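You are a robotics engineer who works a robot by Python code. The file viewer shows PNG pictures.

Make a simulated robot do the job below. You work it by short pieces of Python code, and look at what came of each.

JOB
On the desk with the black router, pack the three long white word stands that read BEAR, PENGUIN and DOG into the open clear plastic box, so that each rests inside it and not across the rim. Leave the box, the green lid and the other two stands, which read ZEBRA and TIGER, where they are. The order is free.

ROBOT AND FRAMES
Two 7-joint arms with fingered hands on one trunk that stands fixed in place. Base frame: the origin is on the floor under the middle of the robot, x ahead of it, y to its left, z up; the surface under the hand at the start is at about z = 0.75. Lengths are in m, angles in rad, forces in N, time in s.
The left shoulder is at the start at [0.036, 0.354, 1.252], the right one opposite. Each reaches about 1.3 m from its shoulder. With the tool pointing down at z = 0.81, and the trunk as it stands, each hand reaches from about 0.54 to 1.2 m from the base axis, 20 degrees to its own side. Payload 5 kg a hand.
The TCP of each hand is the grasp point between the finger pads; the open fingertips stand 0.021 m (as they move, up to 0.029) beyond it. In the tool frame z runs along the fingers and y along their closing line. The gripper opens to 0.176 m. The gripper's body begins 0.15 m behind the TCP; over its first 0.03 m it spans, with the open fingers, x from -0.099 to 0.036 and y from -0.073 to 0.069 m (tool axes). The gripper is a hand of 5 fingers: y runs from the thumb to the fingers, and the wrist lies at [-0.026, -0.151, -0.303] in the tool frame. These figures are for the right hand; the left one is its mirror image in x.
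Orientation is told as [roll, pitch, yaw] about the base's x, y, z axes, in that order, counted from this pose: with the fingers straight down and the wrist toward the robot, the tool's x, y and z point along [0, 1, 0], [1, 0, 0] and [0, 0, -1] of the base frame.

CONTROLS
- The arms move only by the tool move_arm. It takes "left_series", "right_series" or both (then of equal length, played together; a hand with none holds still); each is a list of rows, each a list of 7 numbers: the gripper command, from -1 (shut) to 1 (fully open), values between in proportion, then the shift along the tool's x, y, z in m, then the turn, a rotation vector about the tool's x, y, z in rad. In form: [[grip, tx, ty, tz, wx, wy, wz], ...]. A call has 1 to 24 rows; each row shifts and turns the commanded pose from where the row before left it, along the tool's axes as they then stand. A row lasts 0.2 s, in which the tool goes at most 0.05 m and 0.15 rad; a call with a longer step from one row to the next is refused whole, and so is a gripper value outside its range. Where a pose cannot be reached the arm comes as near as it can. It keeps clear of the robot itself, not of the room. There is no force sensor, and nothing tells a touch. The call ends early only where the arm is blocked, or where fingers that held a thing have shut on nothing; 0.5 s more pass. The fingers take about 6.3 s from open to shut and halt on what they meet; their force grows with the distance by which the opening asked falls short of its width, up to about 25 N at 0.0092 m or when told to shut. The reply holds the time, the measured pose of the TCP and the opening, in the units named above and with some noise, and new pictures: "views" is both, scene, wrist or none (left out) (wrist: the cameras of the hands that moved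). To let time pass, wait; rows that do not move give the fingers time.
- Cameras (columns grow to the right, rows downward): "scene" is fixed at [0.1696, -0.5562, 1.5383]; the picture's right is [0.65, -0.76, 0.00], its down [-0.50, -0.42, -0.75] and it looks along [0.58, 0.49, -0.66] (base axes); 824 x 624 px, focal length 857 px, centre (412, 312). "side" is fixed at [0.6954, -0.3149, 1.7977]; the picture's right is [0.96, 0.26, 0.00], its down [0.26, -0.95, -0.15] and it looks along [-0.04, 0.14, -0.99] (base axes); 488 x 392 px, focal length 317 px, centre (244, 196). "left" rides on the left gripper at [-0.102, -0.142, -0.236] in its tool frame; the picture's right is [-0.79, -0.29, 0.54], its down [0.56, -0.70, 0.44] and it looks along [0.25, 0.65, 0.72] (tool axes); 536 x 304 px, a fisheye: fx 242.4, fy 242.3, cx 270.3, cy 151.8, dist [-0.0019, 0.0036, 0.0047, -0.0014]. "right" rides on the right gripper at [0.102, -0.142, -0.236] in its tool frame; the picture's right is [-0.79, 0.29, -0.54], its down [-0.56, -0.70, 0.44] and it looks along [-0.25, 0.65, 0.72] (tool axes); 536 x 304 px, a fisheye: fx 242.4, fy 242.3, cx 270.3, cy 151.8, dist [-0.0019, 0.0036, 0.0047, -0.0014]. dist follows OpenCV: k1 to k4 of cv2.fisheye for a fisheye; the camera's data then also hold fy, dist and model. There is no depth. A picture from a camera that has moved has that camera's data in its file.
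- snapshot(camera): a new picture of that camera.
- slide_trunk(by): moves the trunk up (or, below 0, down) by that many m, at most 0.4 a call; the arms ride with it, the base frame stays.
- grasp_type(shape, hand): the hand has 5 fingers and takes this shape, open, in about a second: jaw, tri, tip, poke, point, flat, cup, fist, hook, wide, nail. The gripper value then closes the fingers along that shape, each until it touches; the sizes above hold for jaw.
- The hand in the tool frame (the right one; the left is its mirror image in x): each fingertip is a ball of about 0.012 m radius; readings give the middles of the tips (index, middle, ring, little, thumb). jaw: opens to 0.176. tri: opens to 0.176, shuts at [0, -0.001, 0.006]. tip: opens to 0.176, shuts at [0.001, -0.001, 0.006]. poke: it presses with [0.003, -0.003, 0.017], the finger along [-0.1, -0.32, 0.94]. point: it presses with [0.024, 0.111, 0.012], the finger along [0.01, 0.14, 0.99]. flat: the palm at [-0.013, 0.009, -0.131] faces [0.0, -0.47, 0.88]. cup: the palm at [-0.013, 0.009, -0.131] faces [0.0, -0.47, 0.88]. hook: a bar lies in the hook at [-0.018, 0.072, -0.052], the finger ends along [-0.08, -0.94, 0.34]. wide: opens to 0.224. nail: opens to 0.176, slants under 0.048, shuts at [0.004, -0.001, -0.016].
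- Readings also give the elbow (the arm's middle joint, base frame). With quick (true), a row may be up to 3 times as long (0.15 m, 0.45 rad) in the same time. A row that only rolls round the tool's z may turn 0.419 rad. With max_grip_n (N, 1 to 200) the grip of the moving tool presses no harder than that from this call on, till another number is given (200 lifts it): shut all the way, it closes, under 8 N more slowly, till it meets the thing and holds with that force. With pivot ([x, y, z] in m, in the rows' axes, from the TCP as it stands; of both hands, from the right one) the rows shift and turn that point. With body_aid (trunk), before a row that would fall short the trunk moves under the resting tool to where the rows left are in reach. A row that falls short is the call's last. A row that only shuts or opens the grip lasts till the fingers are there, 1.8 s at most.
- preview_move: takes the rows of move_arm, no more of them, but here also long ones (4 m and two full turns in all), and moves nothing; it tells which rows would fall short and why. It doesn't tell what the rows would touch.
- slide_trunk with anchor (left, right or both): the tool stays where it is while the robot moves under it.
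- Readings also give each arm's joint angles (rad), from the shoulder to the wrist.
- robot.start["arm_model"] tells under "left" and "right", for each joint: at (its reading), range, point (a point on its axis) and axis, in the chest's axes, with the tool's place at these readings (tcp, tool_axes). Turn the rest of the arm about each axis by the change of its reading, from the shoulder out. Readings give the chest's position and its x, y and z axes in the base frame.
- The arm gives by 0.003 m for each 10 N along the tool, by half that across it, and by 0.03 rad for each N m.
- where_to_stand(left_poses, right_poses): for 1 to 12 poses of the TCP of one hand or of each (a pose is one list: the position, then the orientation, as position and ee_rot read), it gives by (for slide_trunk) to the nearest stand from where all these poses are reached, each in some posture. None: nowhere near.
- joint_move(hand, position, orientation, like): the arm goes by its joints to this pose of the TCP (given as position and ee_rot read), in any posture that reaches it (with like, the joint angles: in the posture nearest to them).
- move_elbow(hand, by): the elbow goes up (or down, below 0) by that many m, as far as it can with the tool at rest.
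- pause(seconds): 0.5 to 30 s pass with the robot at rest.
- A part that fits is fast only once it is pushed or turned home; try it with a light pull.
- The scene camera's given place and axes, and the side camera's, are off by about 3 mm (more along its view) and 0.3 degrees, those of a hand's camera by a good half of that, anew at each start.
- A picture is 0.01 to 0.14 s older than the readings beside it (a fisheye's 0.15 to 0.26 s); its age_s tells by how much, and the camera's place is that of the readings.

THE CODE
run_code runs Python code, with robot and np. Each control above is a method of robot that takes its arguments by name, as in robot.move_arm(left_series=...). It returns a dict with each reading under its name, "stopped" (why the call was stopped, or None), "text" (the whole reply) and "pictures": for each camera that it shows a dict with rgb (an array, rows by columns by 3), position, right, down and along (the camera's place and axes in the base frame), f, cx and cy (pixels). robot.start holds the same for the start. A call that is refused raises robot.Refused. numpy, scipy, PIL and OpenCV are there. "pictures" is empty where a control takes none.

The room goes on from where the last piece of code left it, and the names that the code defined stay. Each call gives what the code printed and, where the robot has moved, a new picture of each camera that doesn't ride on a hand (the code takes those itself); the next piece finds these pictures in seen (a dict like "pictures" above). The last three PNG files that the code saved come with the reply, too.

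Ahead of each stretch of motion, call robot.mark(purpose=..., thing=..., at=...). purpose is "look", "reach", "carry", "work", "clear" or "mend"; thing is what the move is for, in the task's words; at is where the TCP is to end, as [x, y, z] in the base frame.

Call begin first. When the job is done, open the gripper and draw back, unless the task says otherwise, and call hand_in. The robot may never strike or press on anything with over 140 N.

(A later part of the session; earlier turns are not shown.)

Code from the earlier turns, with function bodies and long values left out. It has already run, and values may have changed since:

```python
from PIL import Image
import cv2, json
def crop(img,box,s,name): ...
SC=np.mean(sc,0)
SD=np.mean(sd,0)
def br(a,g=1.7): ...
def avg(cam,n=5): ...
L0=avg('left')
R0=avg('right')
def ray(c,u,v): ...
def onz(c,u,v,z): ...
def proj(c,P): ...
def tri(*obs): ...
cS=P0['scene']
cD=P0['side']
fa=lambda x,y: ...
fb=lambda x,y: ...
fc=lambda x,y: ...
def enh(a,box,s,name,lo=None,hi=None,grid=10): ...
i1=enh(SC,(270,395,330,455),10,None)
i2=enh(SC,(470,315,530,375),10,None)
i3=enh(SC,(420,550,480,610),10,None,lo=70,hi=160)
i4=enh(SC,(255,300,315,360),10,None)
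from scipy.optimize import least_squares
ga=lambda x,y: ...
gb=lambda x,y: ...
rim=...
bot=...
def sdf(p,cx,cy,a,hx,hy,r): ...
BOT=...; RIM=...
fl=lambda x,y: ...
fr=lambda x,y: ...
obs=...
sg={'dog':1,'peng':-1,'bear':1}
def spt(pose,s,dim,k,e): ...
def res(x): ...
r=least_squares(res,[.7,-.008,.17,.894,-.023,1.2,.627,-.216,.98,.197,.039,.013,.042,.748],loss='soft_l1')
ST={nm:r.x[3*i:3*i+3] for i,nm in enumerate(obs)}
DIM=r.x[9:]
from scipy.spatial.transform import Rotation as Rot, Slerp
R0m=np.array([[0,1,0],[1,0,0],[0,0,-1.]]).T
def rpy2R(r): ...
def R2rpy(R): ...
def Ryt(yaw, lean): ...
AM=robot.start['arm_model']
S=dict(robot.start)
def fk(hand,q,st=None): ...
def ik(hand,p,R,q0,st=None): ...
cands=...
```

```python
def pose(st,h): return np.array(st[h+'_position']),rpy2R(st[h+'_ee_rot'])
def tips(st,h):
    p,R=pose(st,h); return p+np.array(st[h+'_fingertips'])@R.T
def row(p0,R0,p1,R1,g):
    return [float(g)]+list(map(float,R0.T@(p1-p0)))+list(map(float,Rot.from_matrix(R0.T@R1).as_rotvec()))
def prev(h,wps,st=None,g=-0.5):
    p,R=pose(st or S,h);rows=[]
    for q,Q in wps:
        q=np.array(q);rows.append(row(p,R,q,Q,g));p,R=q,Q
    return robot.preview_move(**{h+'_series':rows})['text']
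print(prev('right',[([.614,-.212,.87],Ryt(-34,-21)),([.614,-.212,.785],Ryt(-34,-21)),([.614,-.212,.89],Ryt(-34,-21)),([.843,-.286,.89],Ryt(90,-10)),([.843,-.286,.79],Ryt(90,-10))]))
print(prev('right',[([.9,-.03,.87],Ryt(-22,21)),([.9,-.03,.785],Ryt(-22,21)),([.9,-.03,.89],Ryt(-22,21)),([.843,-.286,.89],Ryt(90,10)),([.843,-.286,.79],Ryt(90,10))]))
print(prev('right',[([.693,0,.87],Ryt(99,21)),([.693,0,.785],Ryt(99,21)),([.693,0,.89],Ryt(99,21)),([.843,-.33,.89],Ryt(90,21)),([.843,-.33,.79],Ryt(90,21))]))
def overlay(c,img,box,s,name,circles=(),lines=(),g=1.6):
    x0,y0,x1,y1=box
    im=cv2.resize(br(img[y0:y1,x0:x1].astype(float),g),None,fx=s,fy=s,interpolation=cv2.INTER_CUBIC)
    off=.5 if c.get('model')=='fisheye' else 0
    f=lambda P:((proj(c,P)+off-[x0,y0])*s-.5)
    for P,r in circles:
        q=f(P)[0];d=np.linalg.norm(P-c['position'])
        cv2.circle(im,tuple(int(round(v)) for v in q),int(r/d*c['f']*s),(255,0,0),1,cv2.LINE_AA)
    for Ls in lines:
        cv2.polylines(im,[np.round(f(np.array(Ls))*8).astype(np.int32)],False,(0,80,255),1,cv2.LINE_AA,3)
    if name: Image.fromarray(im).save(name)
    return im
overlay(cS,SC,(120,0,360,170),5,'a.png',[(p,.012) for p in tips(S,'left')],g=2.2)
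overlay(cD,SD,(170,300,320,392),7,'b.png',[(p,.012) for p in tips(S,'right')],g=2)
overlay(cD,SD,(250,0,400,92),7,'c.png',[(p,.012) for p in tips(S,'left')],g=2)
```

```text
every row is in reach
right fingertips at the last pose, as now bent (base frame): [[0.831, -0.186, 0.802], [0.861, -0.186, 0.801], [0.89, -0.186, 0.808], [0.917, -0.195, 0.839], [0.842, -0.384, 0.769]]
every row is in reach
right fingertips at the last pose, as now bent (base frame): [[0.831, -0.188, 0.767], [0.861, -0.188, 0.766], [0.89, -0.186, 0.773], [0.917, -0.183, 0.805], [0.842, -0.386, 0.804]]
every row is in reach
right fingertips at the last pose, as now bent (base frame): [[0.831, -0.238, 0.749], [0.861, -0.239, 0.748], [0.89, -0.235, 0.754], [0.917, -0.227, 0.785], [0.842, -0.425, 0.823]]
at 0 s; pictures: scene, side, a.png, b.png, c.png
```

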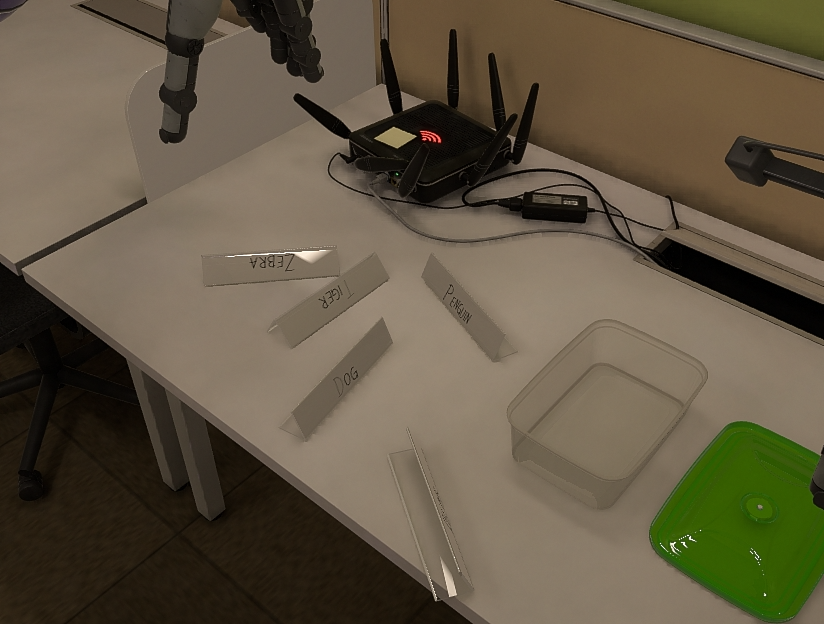

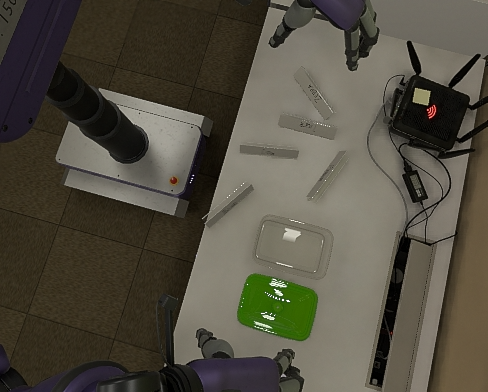

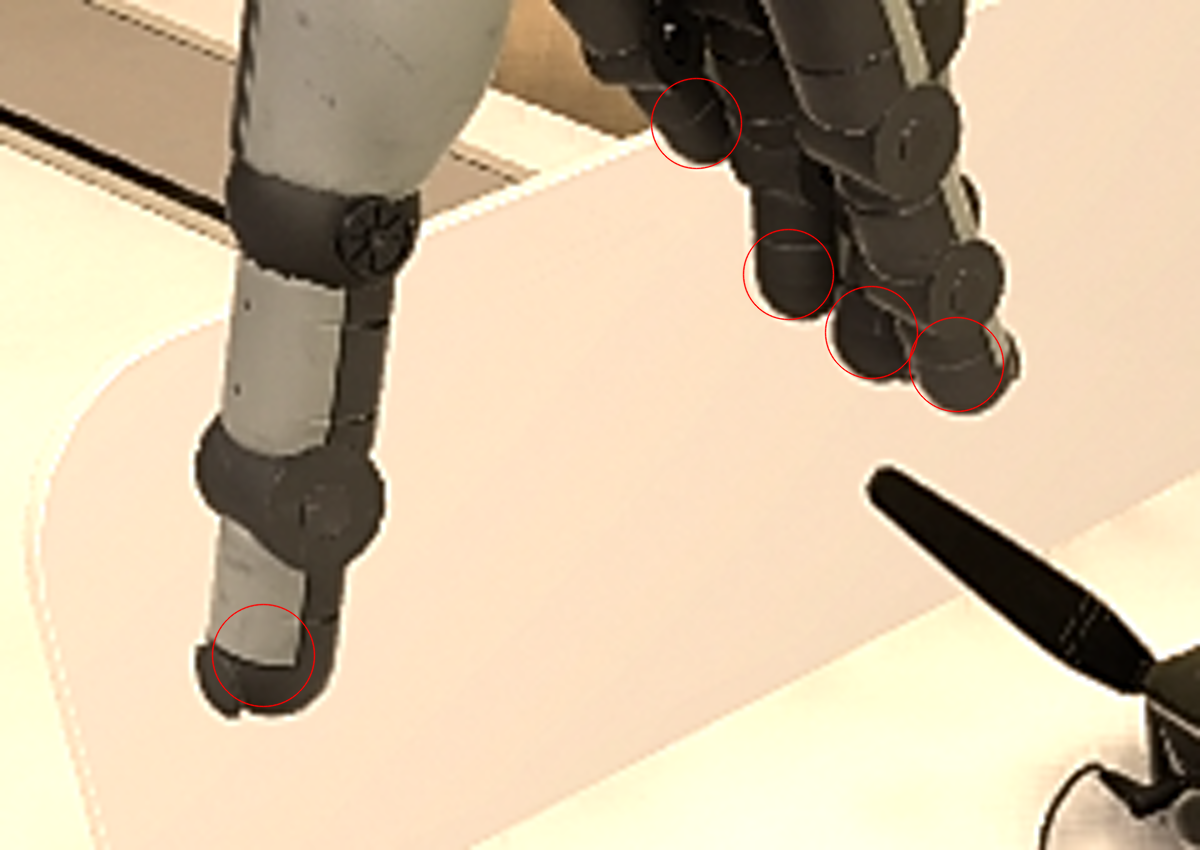

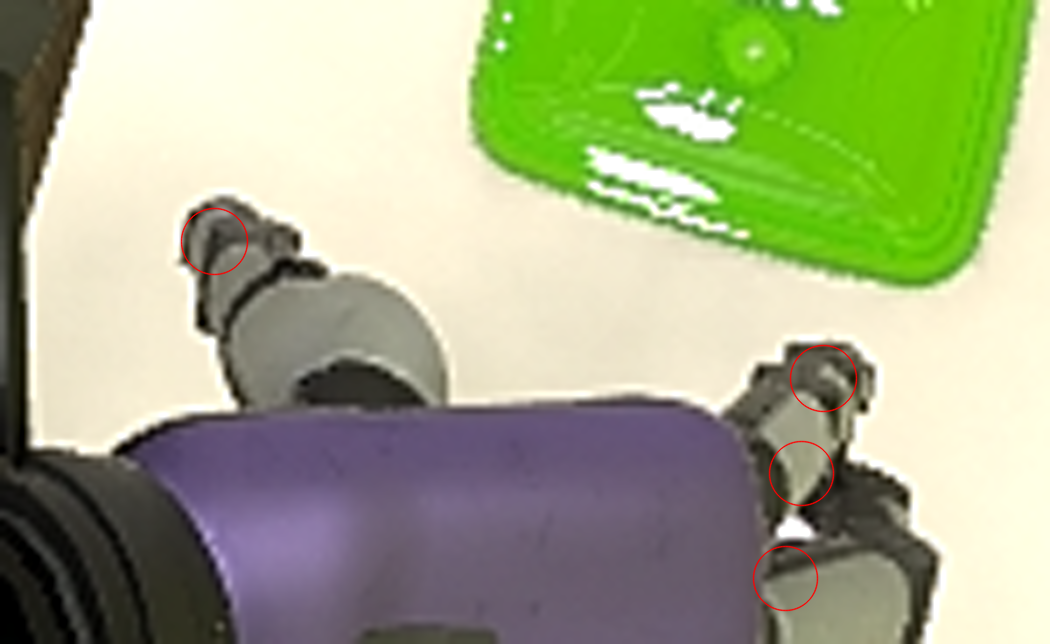

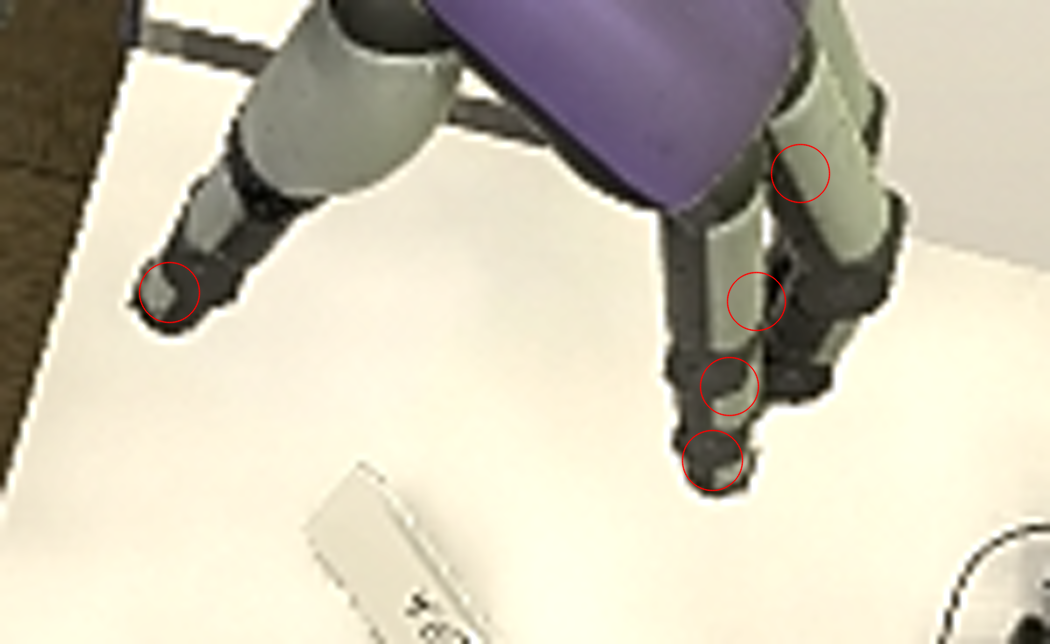

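```python
from scipy.interpolate import PchipInterpolator, BSpline
G=lambda w: float(np.clip(w/0.176*2-1,-1,1))
def upd(r):
    for k,v in r.items():
        if k!='pictures': S[k]=v
    return r
def show():
    p,R=pose(S,'right')
    print('t',S['t'],'stopped',S['stopped'],'p',p,'rpy',np.degrees(S['right_ee_rot']).round(1),'w',S['right_gripper_width'])
    print(' tips',S['right_fingertips'],'\n q',S['right_joint angles'],'elbow',S['right_elbow'],'chest',S['chest position'])
def plan(ctrl,n=None,vmax=.04,wmax=.135):
    # ctrl: control points (x,y,z,yaw,lean) after the present pose; B-spline, eased
    p,R=pose(S,'right');e=np.degrees(S['right_ee_rot'])
    C=np.array([list(p)+[e[2],e[1],e[0]]]+[list(c)+[0]*(6-len(c)) for c in ctrl],float)
    k=min(2,len(C)-1);t=np.r_[[0]*k,np.linspace(0,1,len(C)-k+1),[1]*k]
    D=BSpline(t,C,k)(np.linspace(0,1,600))
    Rs=[rpy2R(np.radians([d[5],d[4],d[3]])) for d in D]
    ds=[max(np.linalg.norm(D[i+1,:3]-D[i,:3])/vmax,Rot.from_matrix(Rs[i].T@Rs[i+1]).magnitude()/wmax) for i in range(599)]
    s=np.r_[0,np.cumsum(ds)]
    if n is None: n=int(np.ceil(s[-1]))+2
    w=np.array([min(1,(i+1)/2.5,(n-i)/3) for i in range(n)]);u=np.cumsum(w)/w.sum()*s[-1]
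    out=[]
    for x in u:
        d=np.array([np.interp(x,s,D[:,j]) for j in range(6)])
        out.append((d[:3],rpy2R(np.radians([d[5],d[4],d[3]]))))
    return out
def rows_of(path,g):
    p,R=pose(S,'right');rows=[]
    for i,(q,Q) in enumerate(path):
        rows.append(row(p,R,q,Q,g[i] if hasattr(g,'__len__') else g));p,R=q,Q
    return rows
def go(path,g,**kw):
    rows=rows_of(path,g)
    pv=robot.preview_move(right_series=rows[:24])['text']
    if not pv.startswith('every row'): print(pv); return None
    for i in range(0,len(rows),24):
        r=upd(robot.move_arm(right_series=rows[i:i+24],**kw))
        if r['stopped']: print(r['text']);break
    show();return r
def stand_lines(nm):
    f=lambda k,e: spt(ST[nm],sg[nm],DIM,k,e)
    return [[f('t',1),f('t',-1),f('o',-1),f('o',1),f('t',1)],[f('o',1),f('f',1),f('f',-1),f('o',-1)]]
def grasp_pose(nm,yaw,lean,depth=.005):
    R=Ryt(yaw,lean);top=spt(ST[nm],sg[nm],DIM,'t',0);top[2]=.7915
    return top+depth*R[:,2],R
yb=np.degrees(ST['bear'][2])-90
gB,RB=grasp_pose('bear',yb,-21);print(gB,yb)
robot.mark(purpose='reach',thing='BEAR word stand',at=list(map(float,gB)))
r=upd(robot.grasp_type(shape='tri',hand='right'));show()
pre=gB-0.06*RB[:,2];hi=gB-0.17*RB[:,2]
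go(plan([[*(hi+[.03,-.05,0]),yb,-19],[*pre,yb,-21]],n=24),G(.032))
def look(box=None,boxD=None,lines=(),s=4,sD=7):
    global A,B,W
    A=avg('scene',3);B=avg('side',3);W=avg('right',3)
    cs=[(p,.012) for p in tips(S,'right')]
    overlay(cS,A['rgb'],box,s,'a.png',cs,lines,g=1.8)
    overlay(cD,B['rgb'],boxD,sD,'b.png',cs,lines,g=1.5)
    overlay(W,W['rgb'],(120,60,440,304),4,'c.png',cs,lines,g=1.5)
look((300,380,560,624),(150,130,300,270),stand_lines('bear'))
```

```text
[ 0.6127 -0.211   0.7868] -34.05167511946414
t 0.9 stopped None p [ 0.7562 -0.5394  1.0448] rpy [-0.2  0.2 -0.1] w 0.174
 tips [[0.0152, 0.0983, 0.0066], [-0.0153, 0.0994, 0.0074], [-0.0437, -0.0123, -0.0938], [-0.064, -0.0157, -0.0992], [-0.0002, -0.1014, 0.0041]] 
 q [0.927, 1.026, -0.412, 1.955, 1.012, -1.625, 0.536] elbow [0.2663, -0.7726, 1.1007] chest [0.0342, -0.0, 1.2536]
t 7.2 stopped None p [ 0.5933 -0.1987  0.8424] rpy [ -0.1 -20.8 -33.9] w 0.0299
 tips [[0.0158, 0.0281, 0.007], [-0.0161, 0.0287, 0.0068], [-0.0431, -0.0115, -0.097], [-0.0639, -0.0138, -0.1076], [-0.0004, -0.0304, 0.0055]] 
 q [1.747, 0.269, -2.119, 2.311, 0.833, -2.044, 2.669] elbow [0.5237, -0.4546, 1.286] chest [0.0351, -0.0006, 1.2521]
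at 7 s; pictures: scene, side, a.png, b.png, c.png
```

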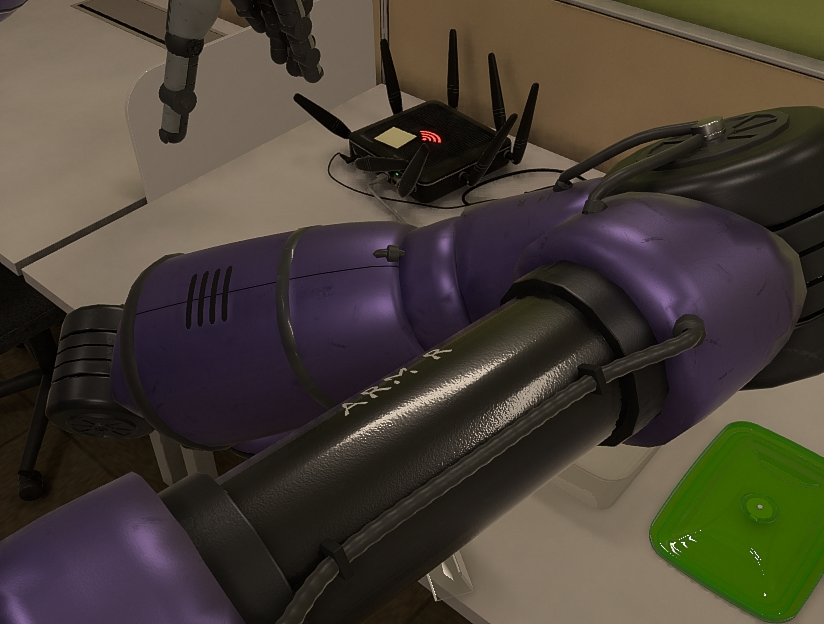

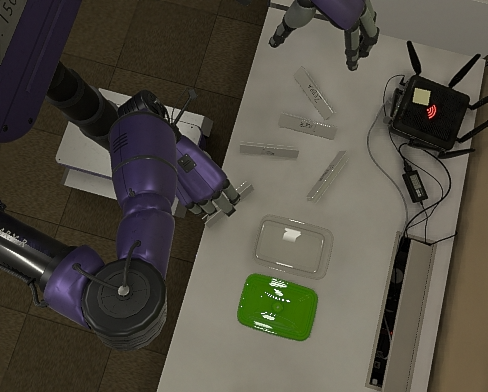

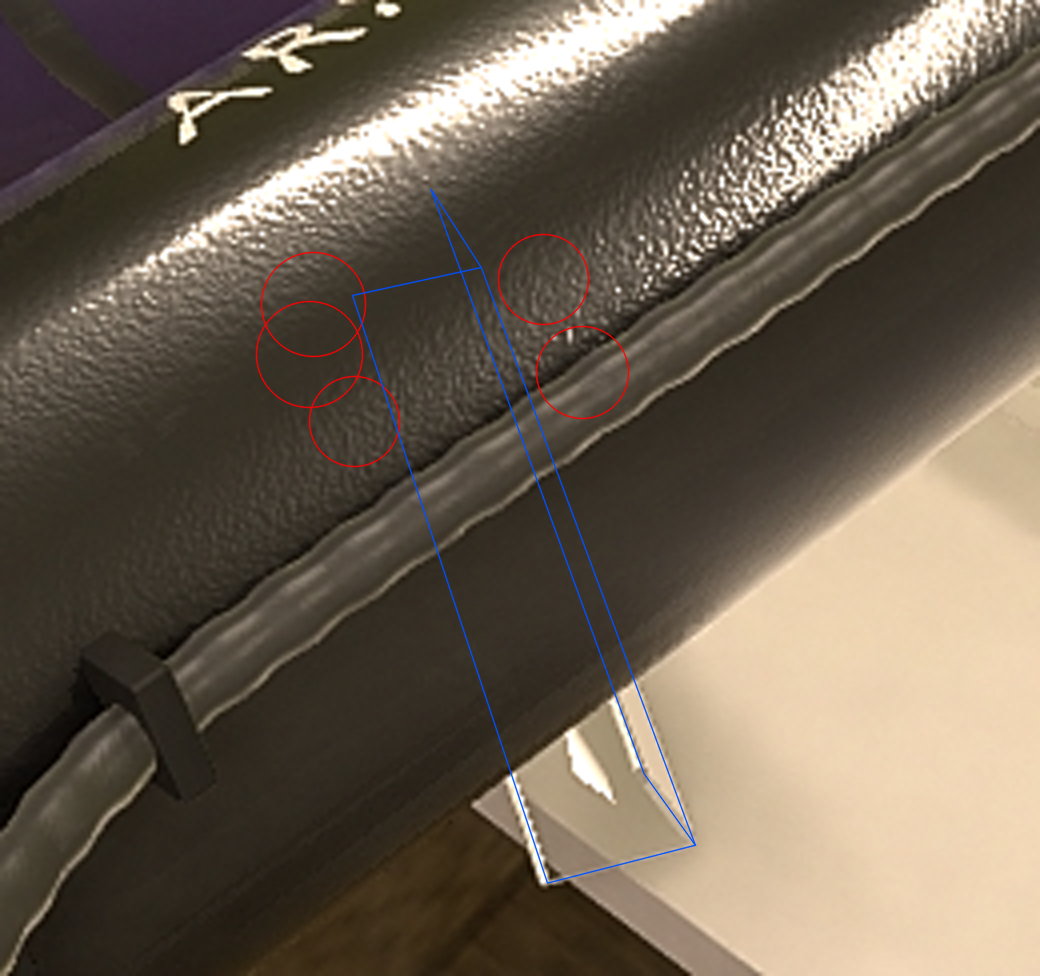

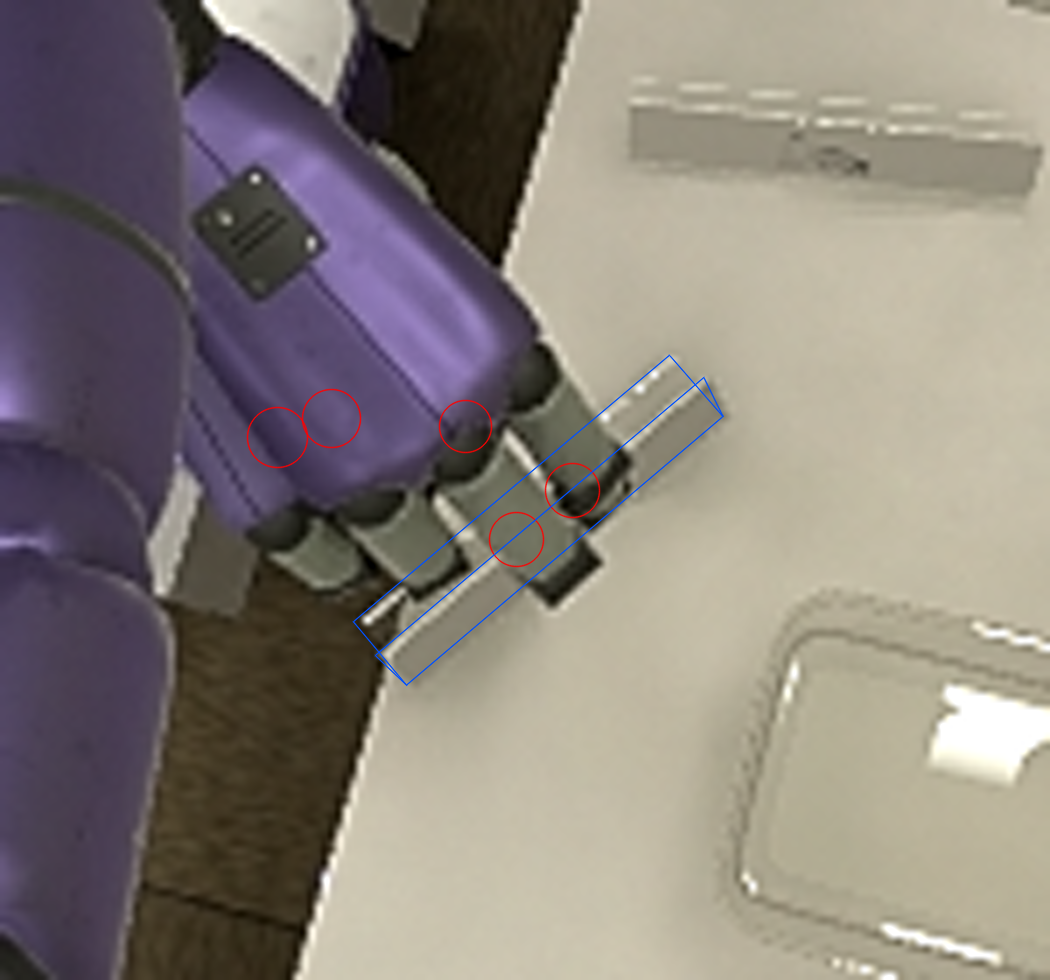

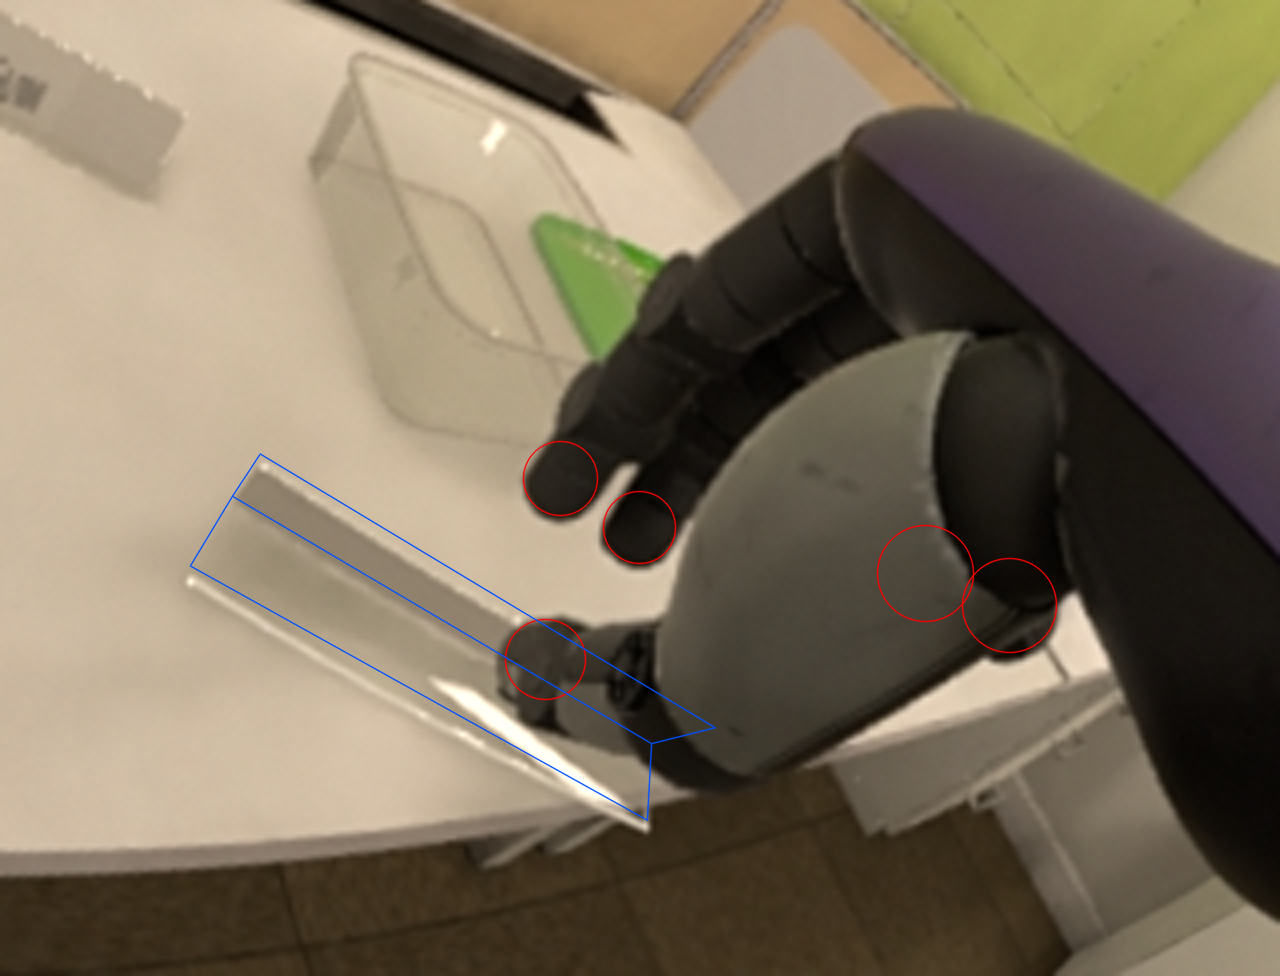

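```python
W1=dict(W);S1=dict(S);B1=dict(B)
cS['id']=0;cD['id']=1;L0['id']=2;R0['id']=3;W1['id']=3
fw=lambda W,x,y:(W,120+x/4,60+y/4)
obs['bear']+=[('t',1,fw(W1,260,464)),('f',1,fw(W1,187,581)),('f',-1,fw(W1,649,831))]
t1=tips(S1,'right');tl=tips(robot.start,'left');tr=tips(robot.start,'right')
known=[(t1[0],fw(W1,560,483)),(t1[1],fw(W1,638,530)),(tl[0],(cS,120+964/5,366/5)),(tl[1],(cS,120+876/5,333/5)),(tl[2],(cS,120+796/5,275/5)),(tl[0],(cD,250+714/7,464/7)),(tl[4],(cD,250+168/7,298/7)),(tr[4],(cD,170+218/7,300+234/7))]
def adj(c,x):
    d=dict(c);M=np.array([c['right'],c['down'],c['along']]).T
    d['position']=c['position']+M@x[:3];M=M@Rot.from_rotvec(x[3:]).as_matrix()
    d['right'],d['down'],d['along']=M.T;return d
def off(c): return .5 if c.get('model')=='fisheye' else 0
def BA():
    global ST,DIM,CX,RIM,BOT
    def res(x):
        o=[];X=x[14:38].reshape(4,6)
        for i,nm in enumerate(obs):
            for k,e,(c,u,v) in obs[nm]:
                o+=list((proj(adj(c,X[c['id']]),spt(x[3*i:3*i+3],sg[nm],x[9:14],k,e))[0]+off(c)-[u,v])/.5)
        for P,(c,u,v) in known:
            o+=list((proj(adj(c,X[c['id']]),P)[0]+off(c)-[u,v])/(1.3 if c['id']==0 else .6))
        for pts,y in((rim,x[38:45]),(bot,x[45:52])):
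            cc={0:adj(cS,X[0]),1:adj(cD,X[1])}
            o+=[sdf(onz(cc[c['id']],u,v,y[6]),*y[:6])/.0015 for c,u,v in pts]
        for i in range(4):
            k=1 if i<2 else .6
            o+=list(X[i]/(k*np.array([.002,.002,.004,.0035,.0035,.0035])))
        return np.array(o)
    x0=np.r_[np.concatenate([ST[n] for n in obs]),DIM,np.zeros(24),RIM,BOT]
    r=least_squares(res,x0,loss='soft_l1',x_scale=.003)
    x=r.x;ST={nm:x[3*i:3*i+3] for i,nm in enumerate(obs)};DIM=x[9:14];CX=x[14:38].reshape(4,6);RIM=x[38:45];BOT=x[45:52]
    print(ST,'\n',DIM,'\n',CX,'\n',RIM,'\n',BOT,r.fun.std())
BA()
```

```text
{'dog': array([ 0.6942, -0.0105,  0.165 ]), 'peng': array([ 0.8888, -0.0247,  1.1911]), 'bear': array([ 0.6228, -0.2192,  0.98  ])} 
 [0.1969 0.0398 0.0153 0.0399 0.7508] 
 [[ 0.0005 -0.0009 -0.0041 -0.002  -0.0009 -0.0012]
 [ 0.001  -0.0001 -0.0048  0.0002 -0.0051  0.0019]
 [-0.0006  0.0016  0.0007 -0.0014 -0.0005  0.0013]
 [ 0.0001 -0.0009  0.0011  0.0008 -0.0005 -0.002 ]] 
 [ 0.8402 -0.2881  0.0075  0.1174  0.0797  0.0363  0.8175] 
 [ 0.839  -0.2887  0.0071  0.106   0.0654  0.0218  0.7515] 0.9530501843093218
at 7 s; pictures: none, as the robot has not moved
```

```python
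def grasp_pose(nm,yaw,lean,depth=.005):
    R=Ryt(yaw,lean);top=spt(ST[nm],sg[nm],DIM,'t',0)
    return top+depth*R[:,2]+.001*R[:,1],R
def look(box=None,boxD=None,lines=(),s=4,sD=7,boxW=(120,60,440,304)):
    global A,B,W
    A=avg('scene',3);B=avg('side',3);W=avg('right',3);W['id']=3
    cs=[(p,.012) for p in tips(S,'right')[[0,1,4]]]
    if box: overlay(adj(cS,CX[0]),A['rgb'],box,s,'a.png',cs,lines,g=1.8)
    if boxD: overlay(adj(cD,CX[1]),B['rgb'],boxD,sD,'b.png',cs,lines,g=1.5)
    overlay(adj(W,CX[3]),W['rgb'],boxW,4,'c.png',cs,lines,g=1.5)
yb=np.degrees(ST['bear'][2])-90
gB,RB=grasp_pose('bear',yb,-21);print(gB)
go(plan([[*gB,yb,-21]],n=5),G(.022))
r=upd(robot.move_arm(right_series=[[-1,0,0,0,0,0,0]],max_grip_n=12));show()
look(None,(150,130,300,270),stand_lines('bear'))
```

```text
[ 0.6124 -0.2122  0.7864]
t 8.8 stopped None p [ 0.6123 -0.2132  0.7885] rpy [  0.2 -21.4 -34. ] w 0.0214
 tips [[0.0145, 0.0226, 0.0071], [-0.0165, 0.0237, 0.0067], [-0.0431, -0.0115, -0.097], [-0.0639, -0.0138, -0.1076], [0.0005, -0.0246, 0.0059]] 
 q [1.693, 0.274, -2.211, 2.241, 0.724, -1.981, 2.676] elbow [0.525, -0.4636, 1.2615] chest [0.0334, 0.0002, 1.2538]
t 10.3 stopped None p [ 0.6119 -0.213   0.7883] rpy [  0.1 -21.3 -34. ] w 0.0
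 tips [[0.0152, 0.0116, 0.0074], [-0.0155, 0.0109, 0.0071], [-0.0434, -0.0124, -0.1049], [-0.0629, -0.0125, -0.1166], [0.0001, -0.0122, 0.0055]] 
 q [1.693, 0.274, -2.211, 2.239, 0.726, -1.981, 2.674] elbow [0.525, -0.4636, 1.2615] chest [0.0333, 0.0003, 1.2537]
at 10 s; pictures: scene, side, b.png, c.png
```

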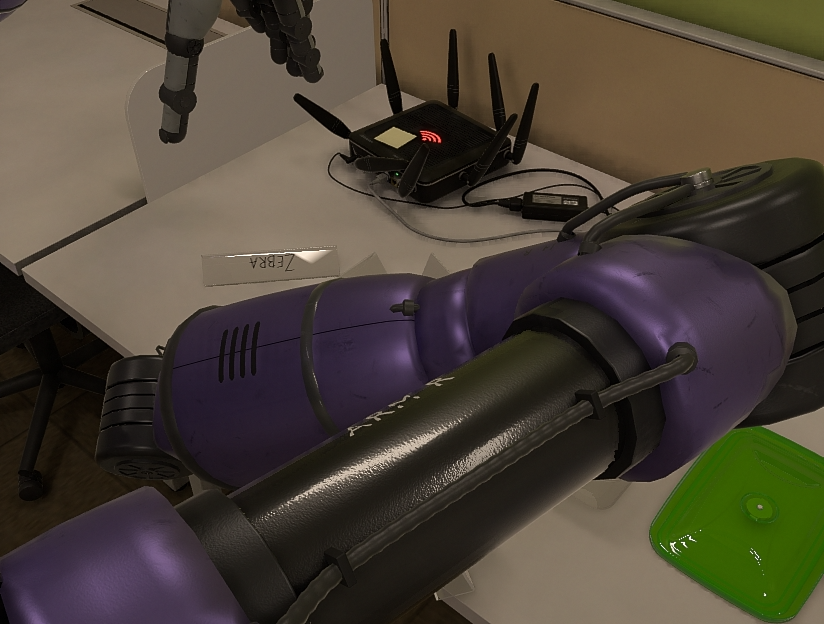

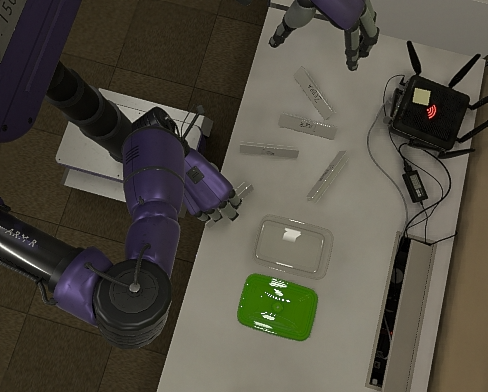

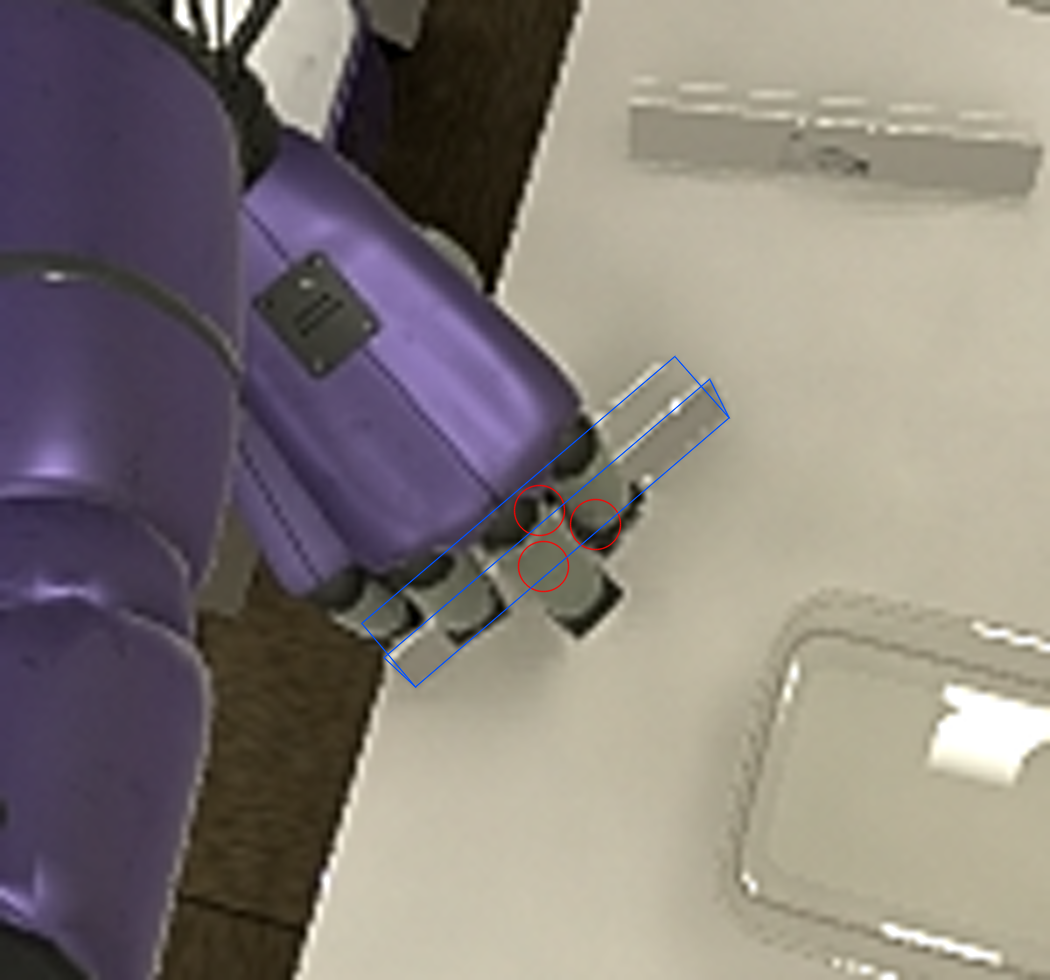

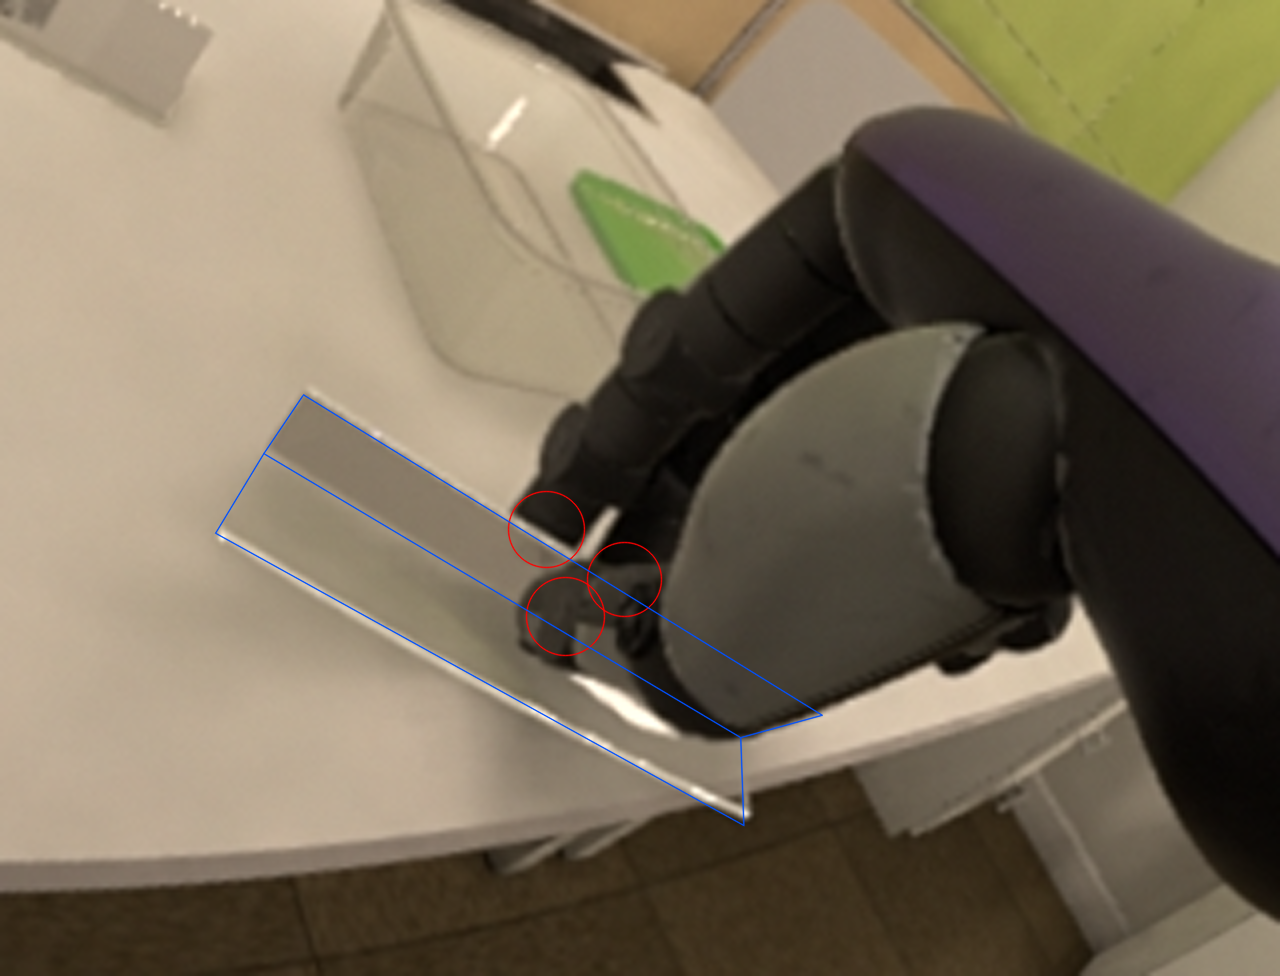

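```python
def to_tool(lines):
    p,R=pose(S,'right');return [[R.T@(np.array(q)-p) for q in L] for L in lines]
def to_base(lines):
    p,R=pose(S,'right');return [[R@q+p for q in L] for L in lines]
HL=to_tool(stand_lines('bear'))
robot.mark(purpose='carry',thing='BEAR word stand',at=[0.84,-0.255,0.792])
p,_=pose(S,'right')
go(plan([[p[0]+.003,p[1],p[2]+.035,yb,-21]],n=4),-1)
look(None,None,to_base(HL))
```

```text
t 11.5 stopped None p [ 0.6136 -0.2123  0.8219] rpy [  0.3 -20.6 -34. ] w 0.0
 tips [[0.0152, 0.0116, 0.0074], [-0.0156, 0.0107, 0.0075], [-0.0427, -0.0079, -0.1135], [-0.0652, -0.0098, -0.1233], [0.0001, -0.0122, 0.0055]] 
 q [1.745, 0.3, -2.166, 2.278, 0.773, -1.981, 2.642] elbow [0.5207, -0.4763, 1.2878] chest [0.0351, -0.0009, 1.2516]
at 11 s; pictures: scene, side, c.png
```

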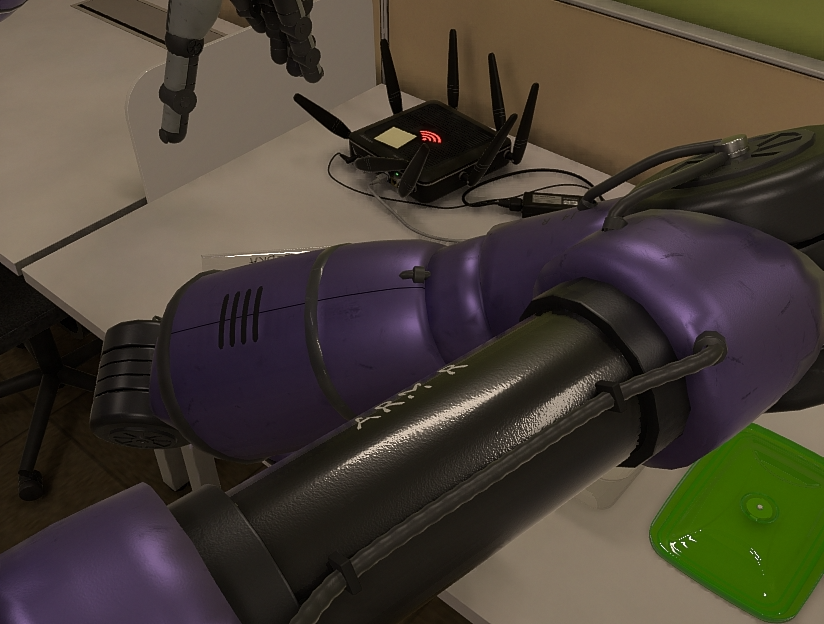

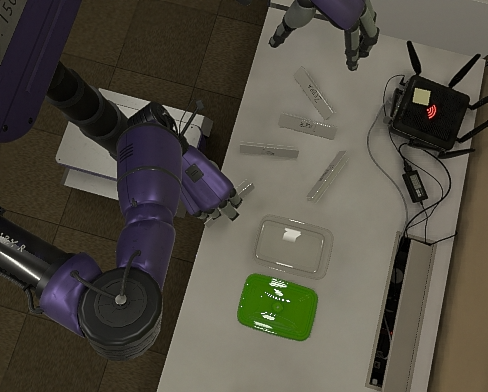

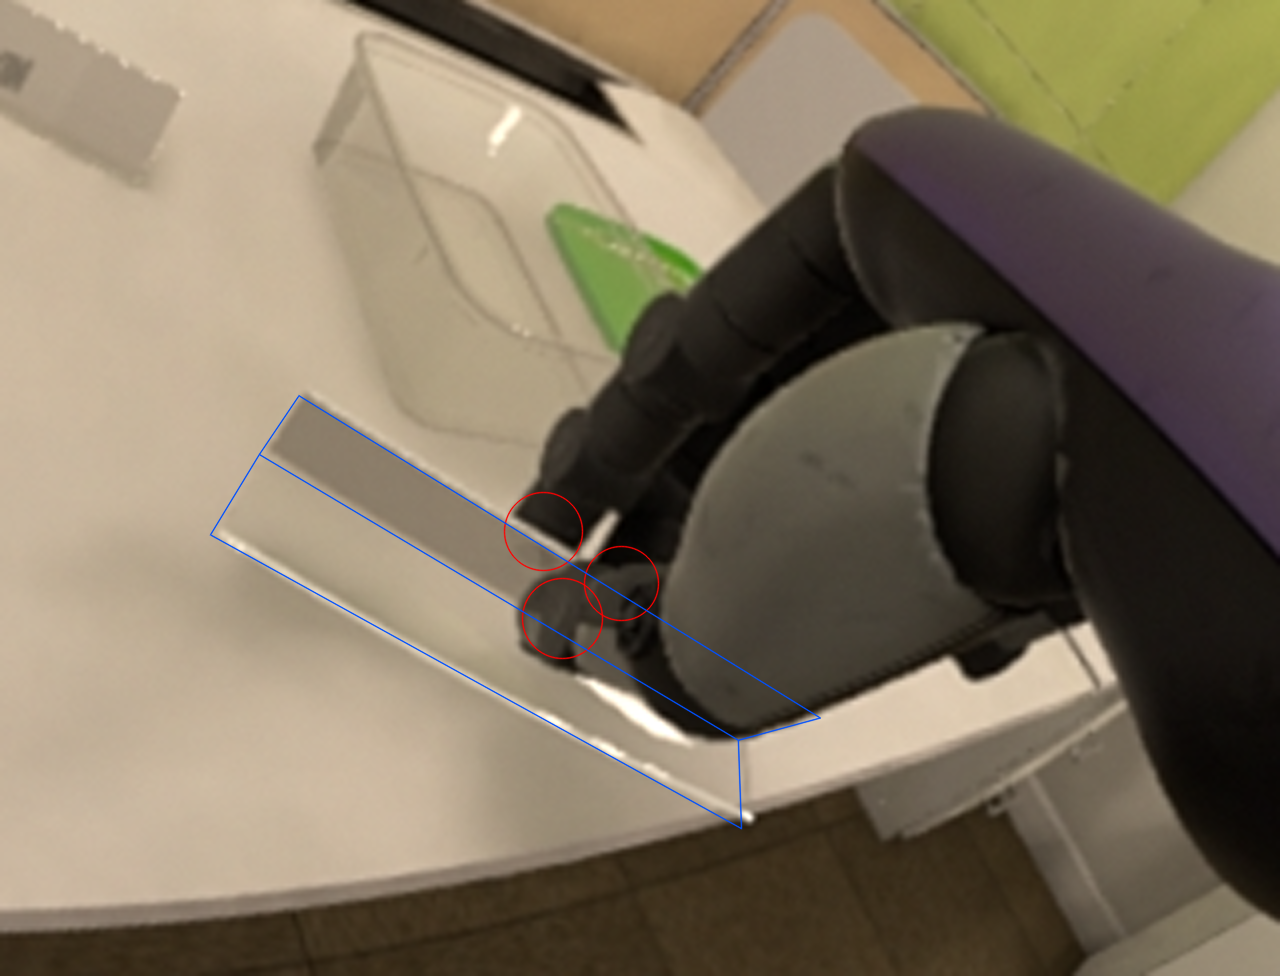

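```python
def rrect(x,z=None):
    cx,cy,a,hx,hy,r,zz=x;pts=[]
    for sx,sy,a0 in((1,1,0),(-1,1,90),(-1,-1,180),(1,-1,270)):
        for t in np.radians(np.linspace(a0,a0+90,7)):
            pts.append([sx*(hx-r)+r*np.cos(t),sy*(hy-r)+r*np.sin(t)])
    pts.append(pts[0]);pts=np.array(pts)
    pts=np.vstack([np.linspace(pts[i],pts[i+1],6,endpoint=False) for i in range(len(pts)-1)]+[pts[:1]])
    c,s=np.cos(a),np.sin(a)
    return [np.array([cx+c*u-s*v,cy+s*u+c*v,zz if z is None else z]) for u,v in pts]
p,_=pose(S,'right')
r=go(plan([[p[0]+.015,p[1],.895,yb+8,-21],[.78,-.255,.895,65,-21],[.84,-.265,.875,90.4,-21]],wmax=.125),-1)
if r: look((470,230,750,520),(230,190,350,300),to_base(HL)+[rrect(RIM),rrect(BOT)])
```

```text
t 16.3 stopped None p [ 0.842  -0.2656  0.8758] rpy [ -0.1 -20.6  90.3] w 0.0
 tips [[0.0152, 0.0116, 0.0074], [-0.0156, 0.0107, 0.0075], [-0.0427, -0.0079, -0.1135], [-0.0652, -0.0098, -0.1233], [0.0001, -0.0122, 0.0055]] 
 q [1.796, 0.661, -2.201, 1.159, -0.077, 1.037, 1.361] elbow [0.4478, -0.638, 1.2967] chest [0.0353, -0.001, 1.2518]
at 16 s; pictures: scene, side, a.png, b.png, c.png
```

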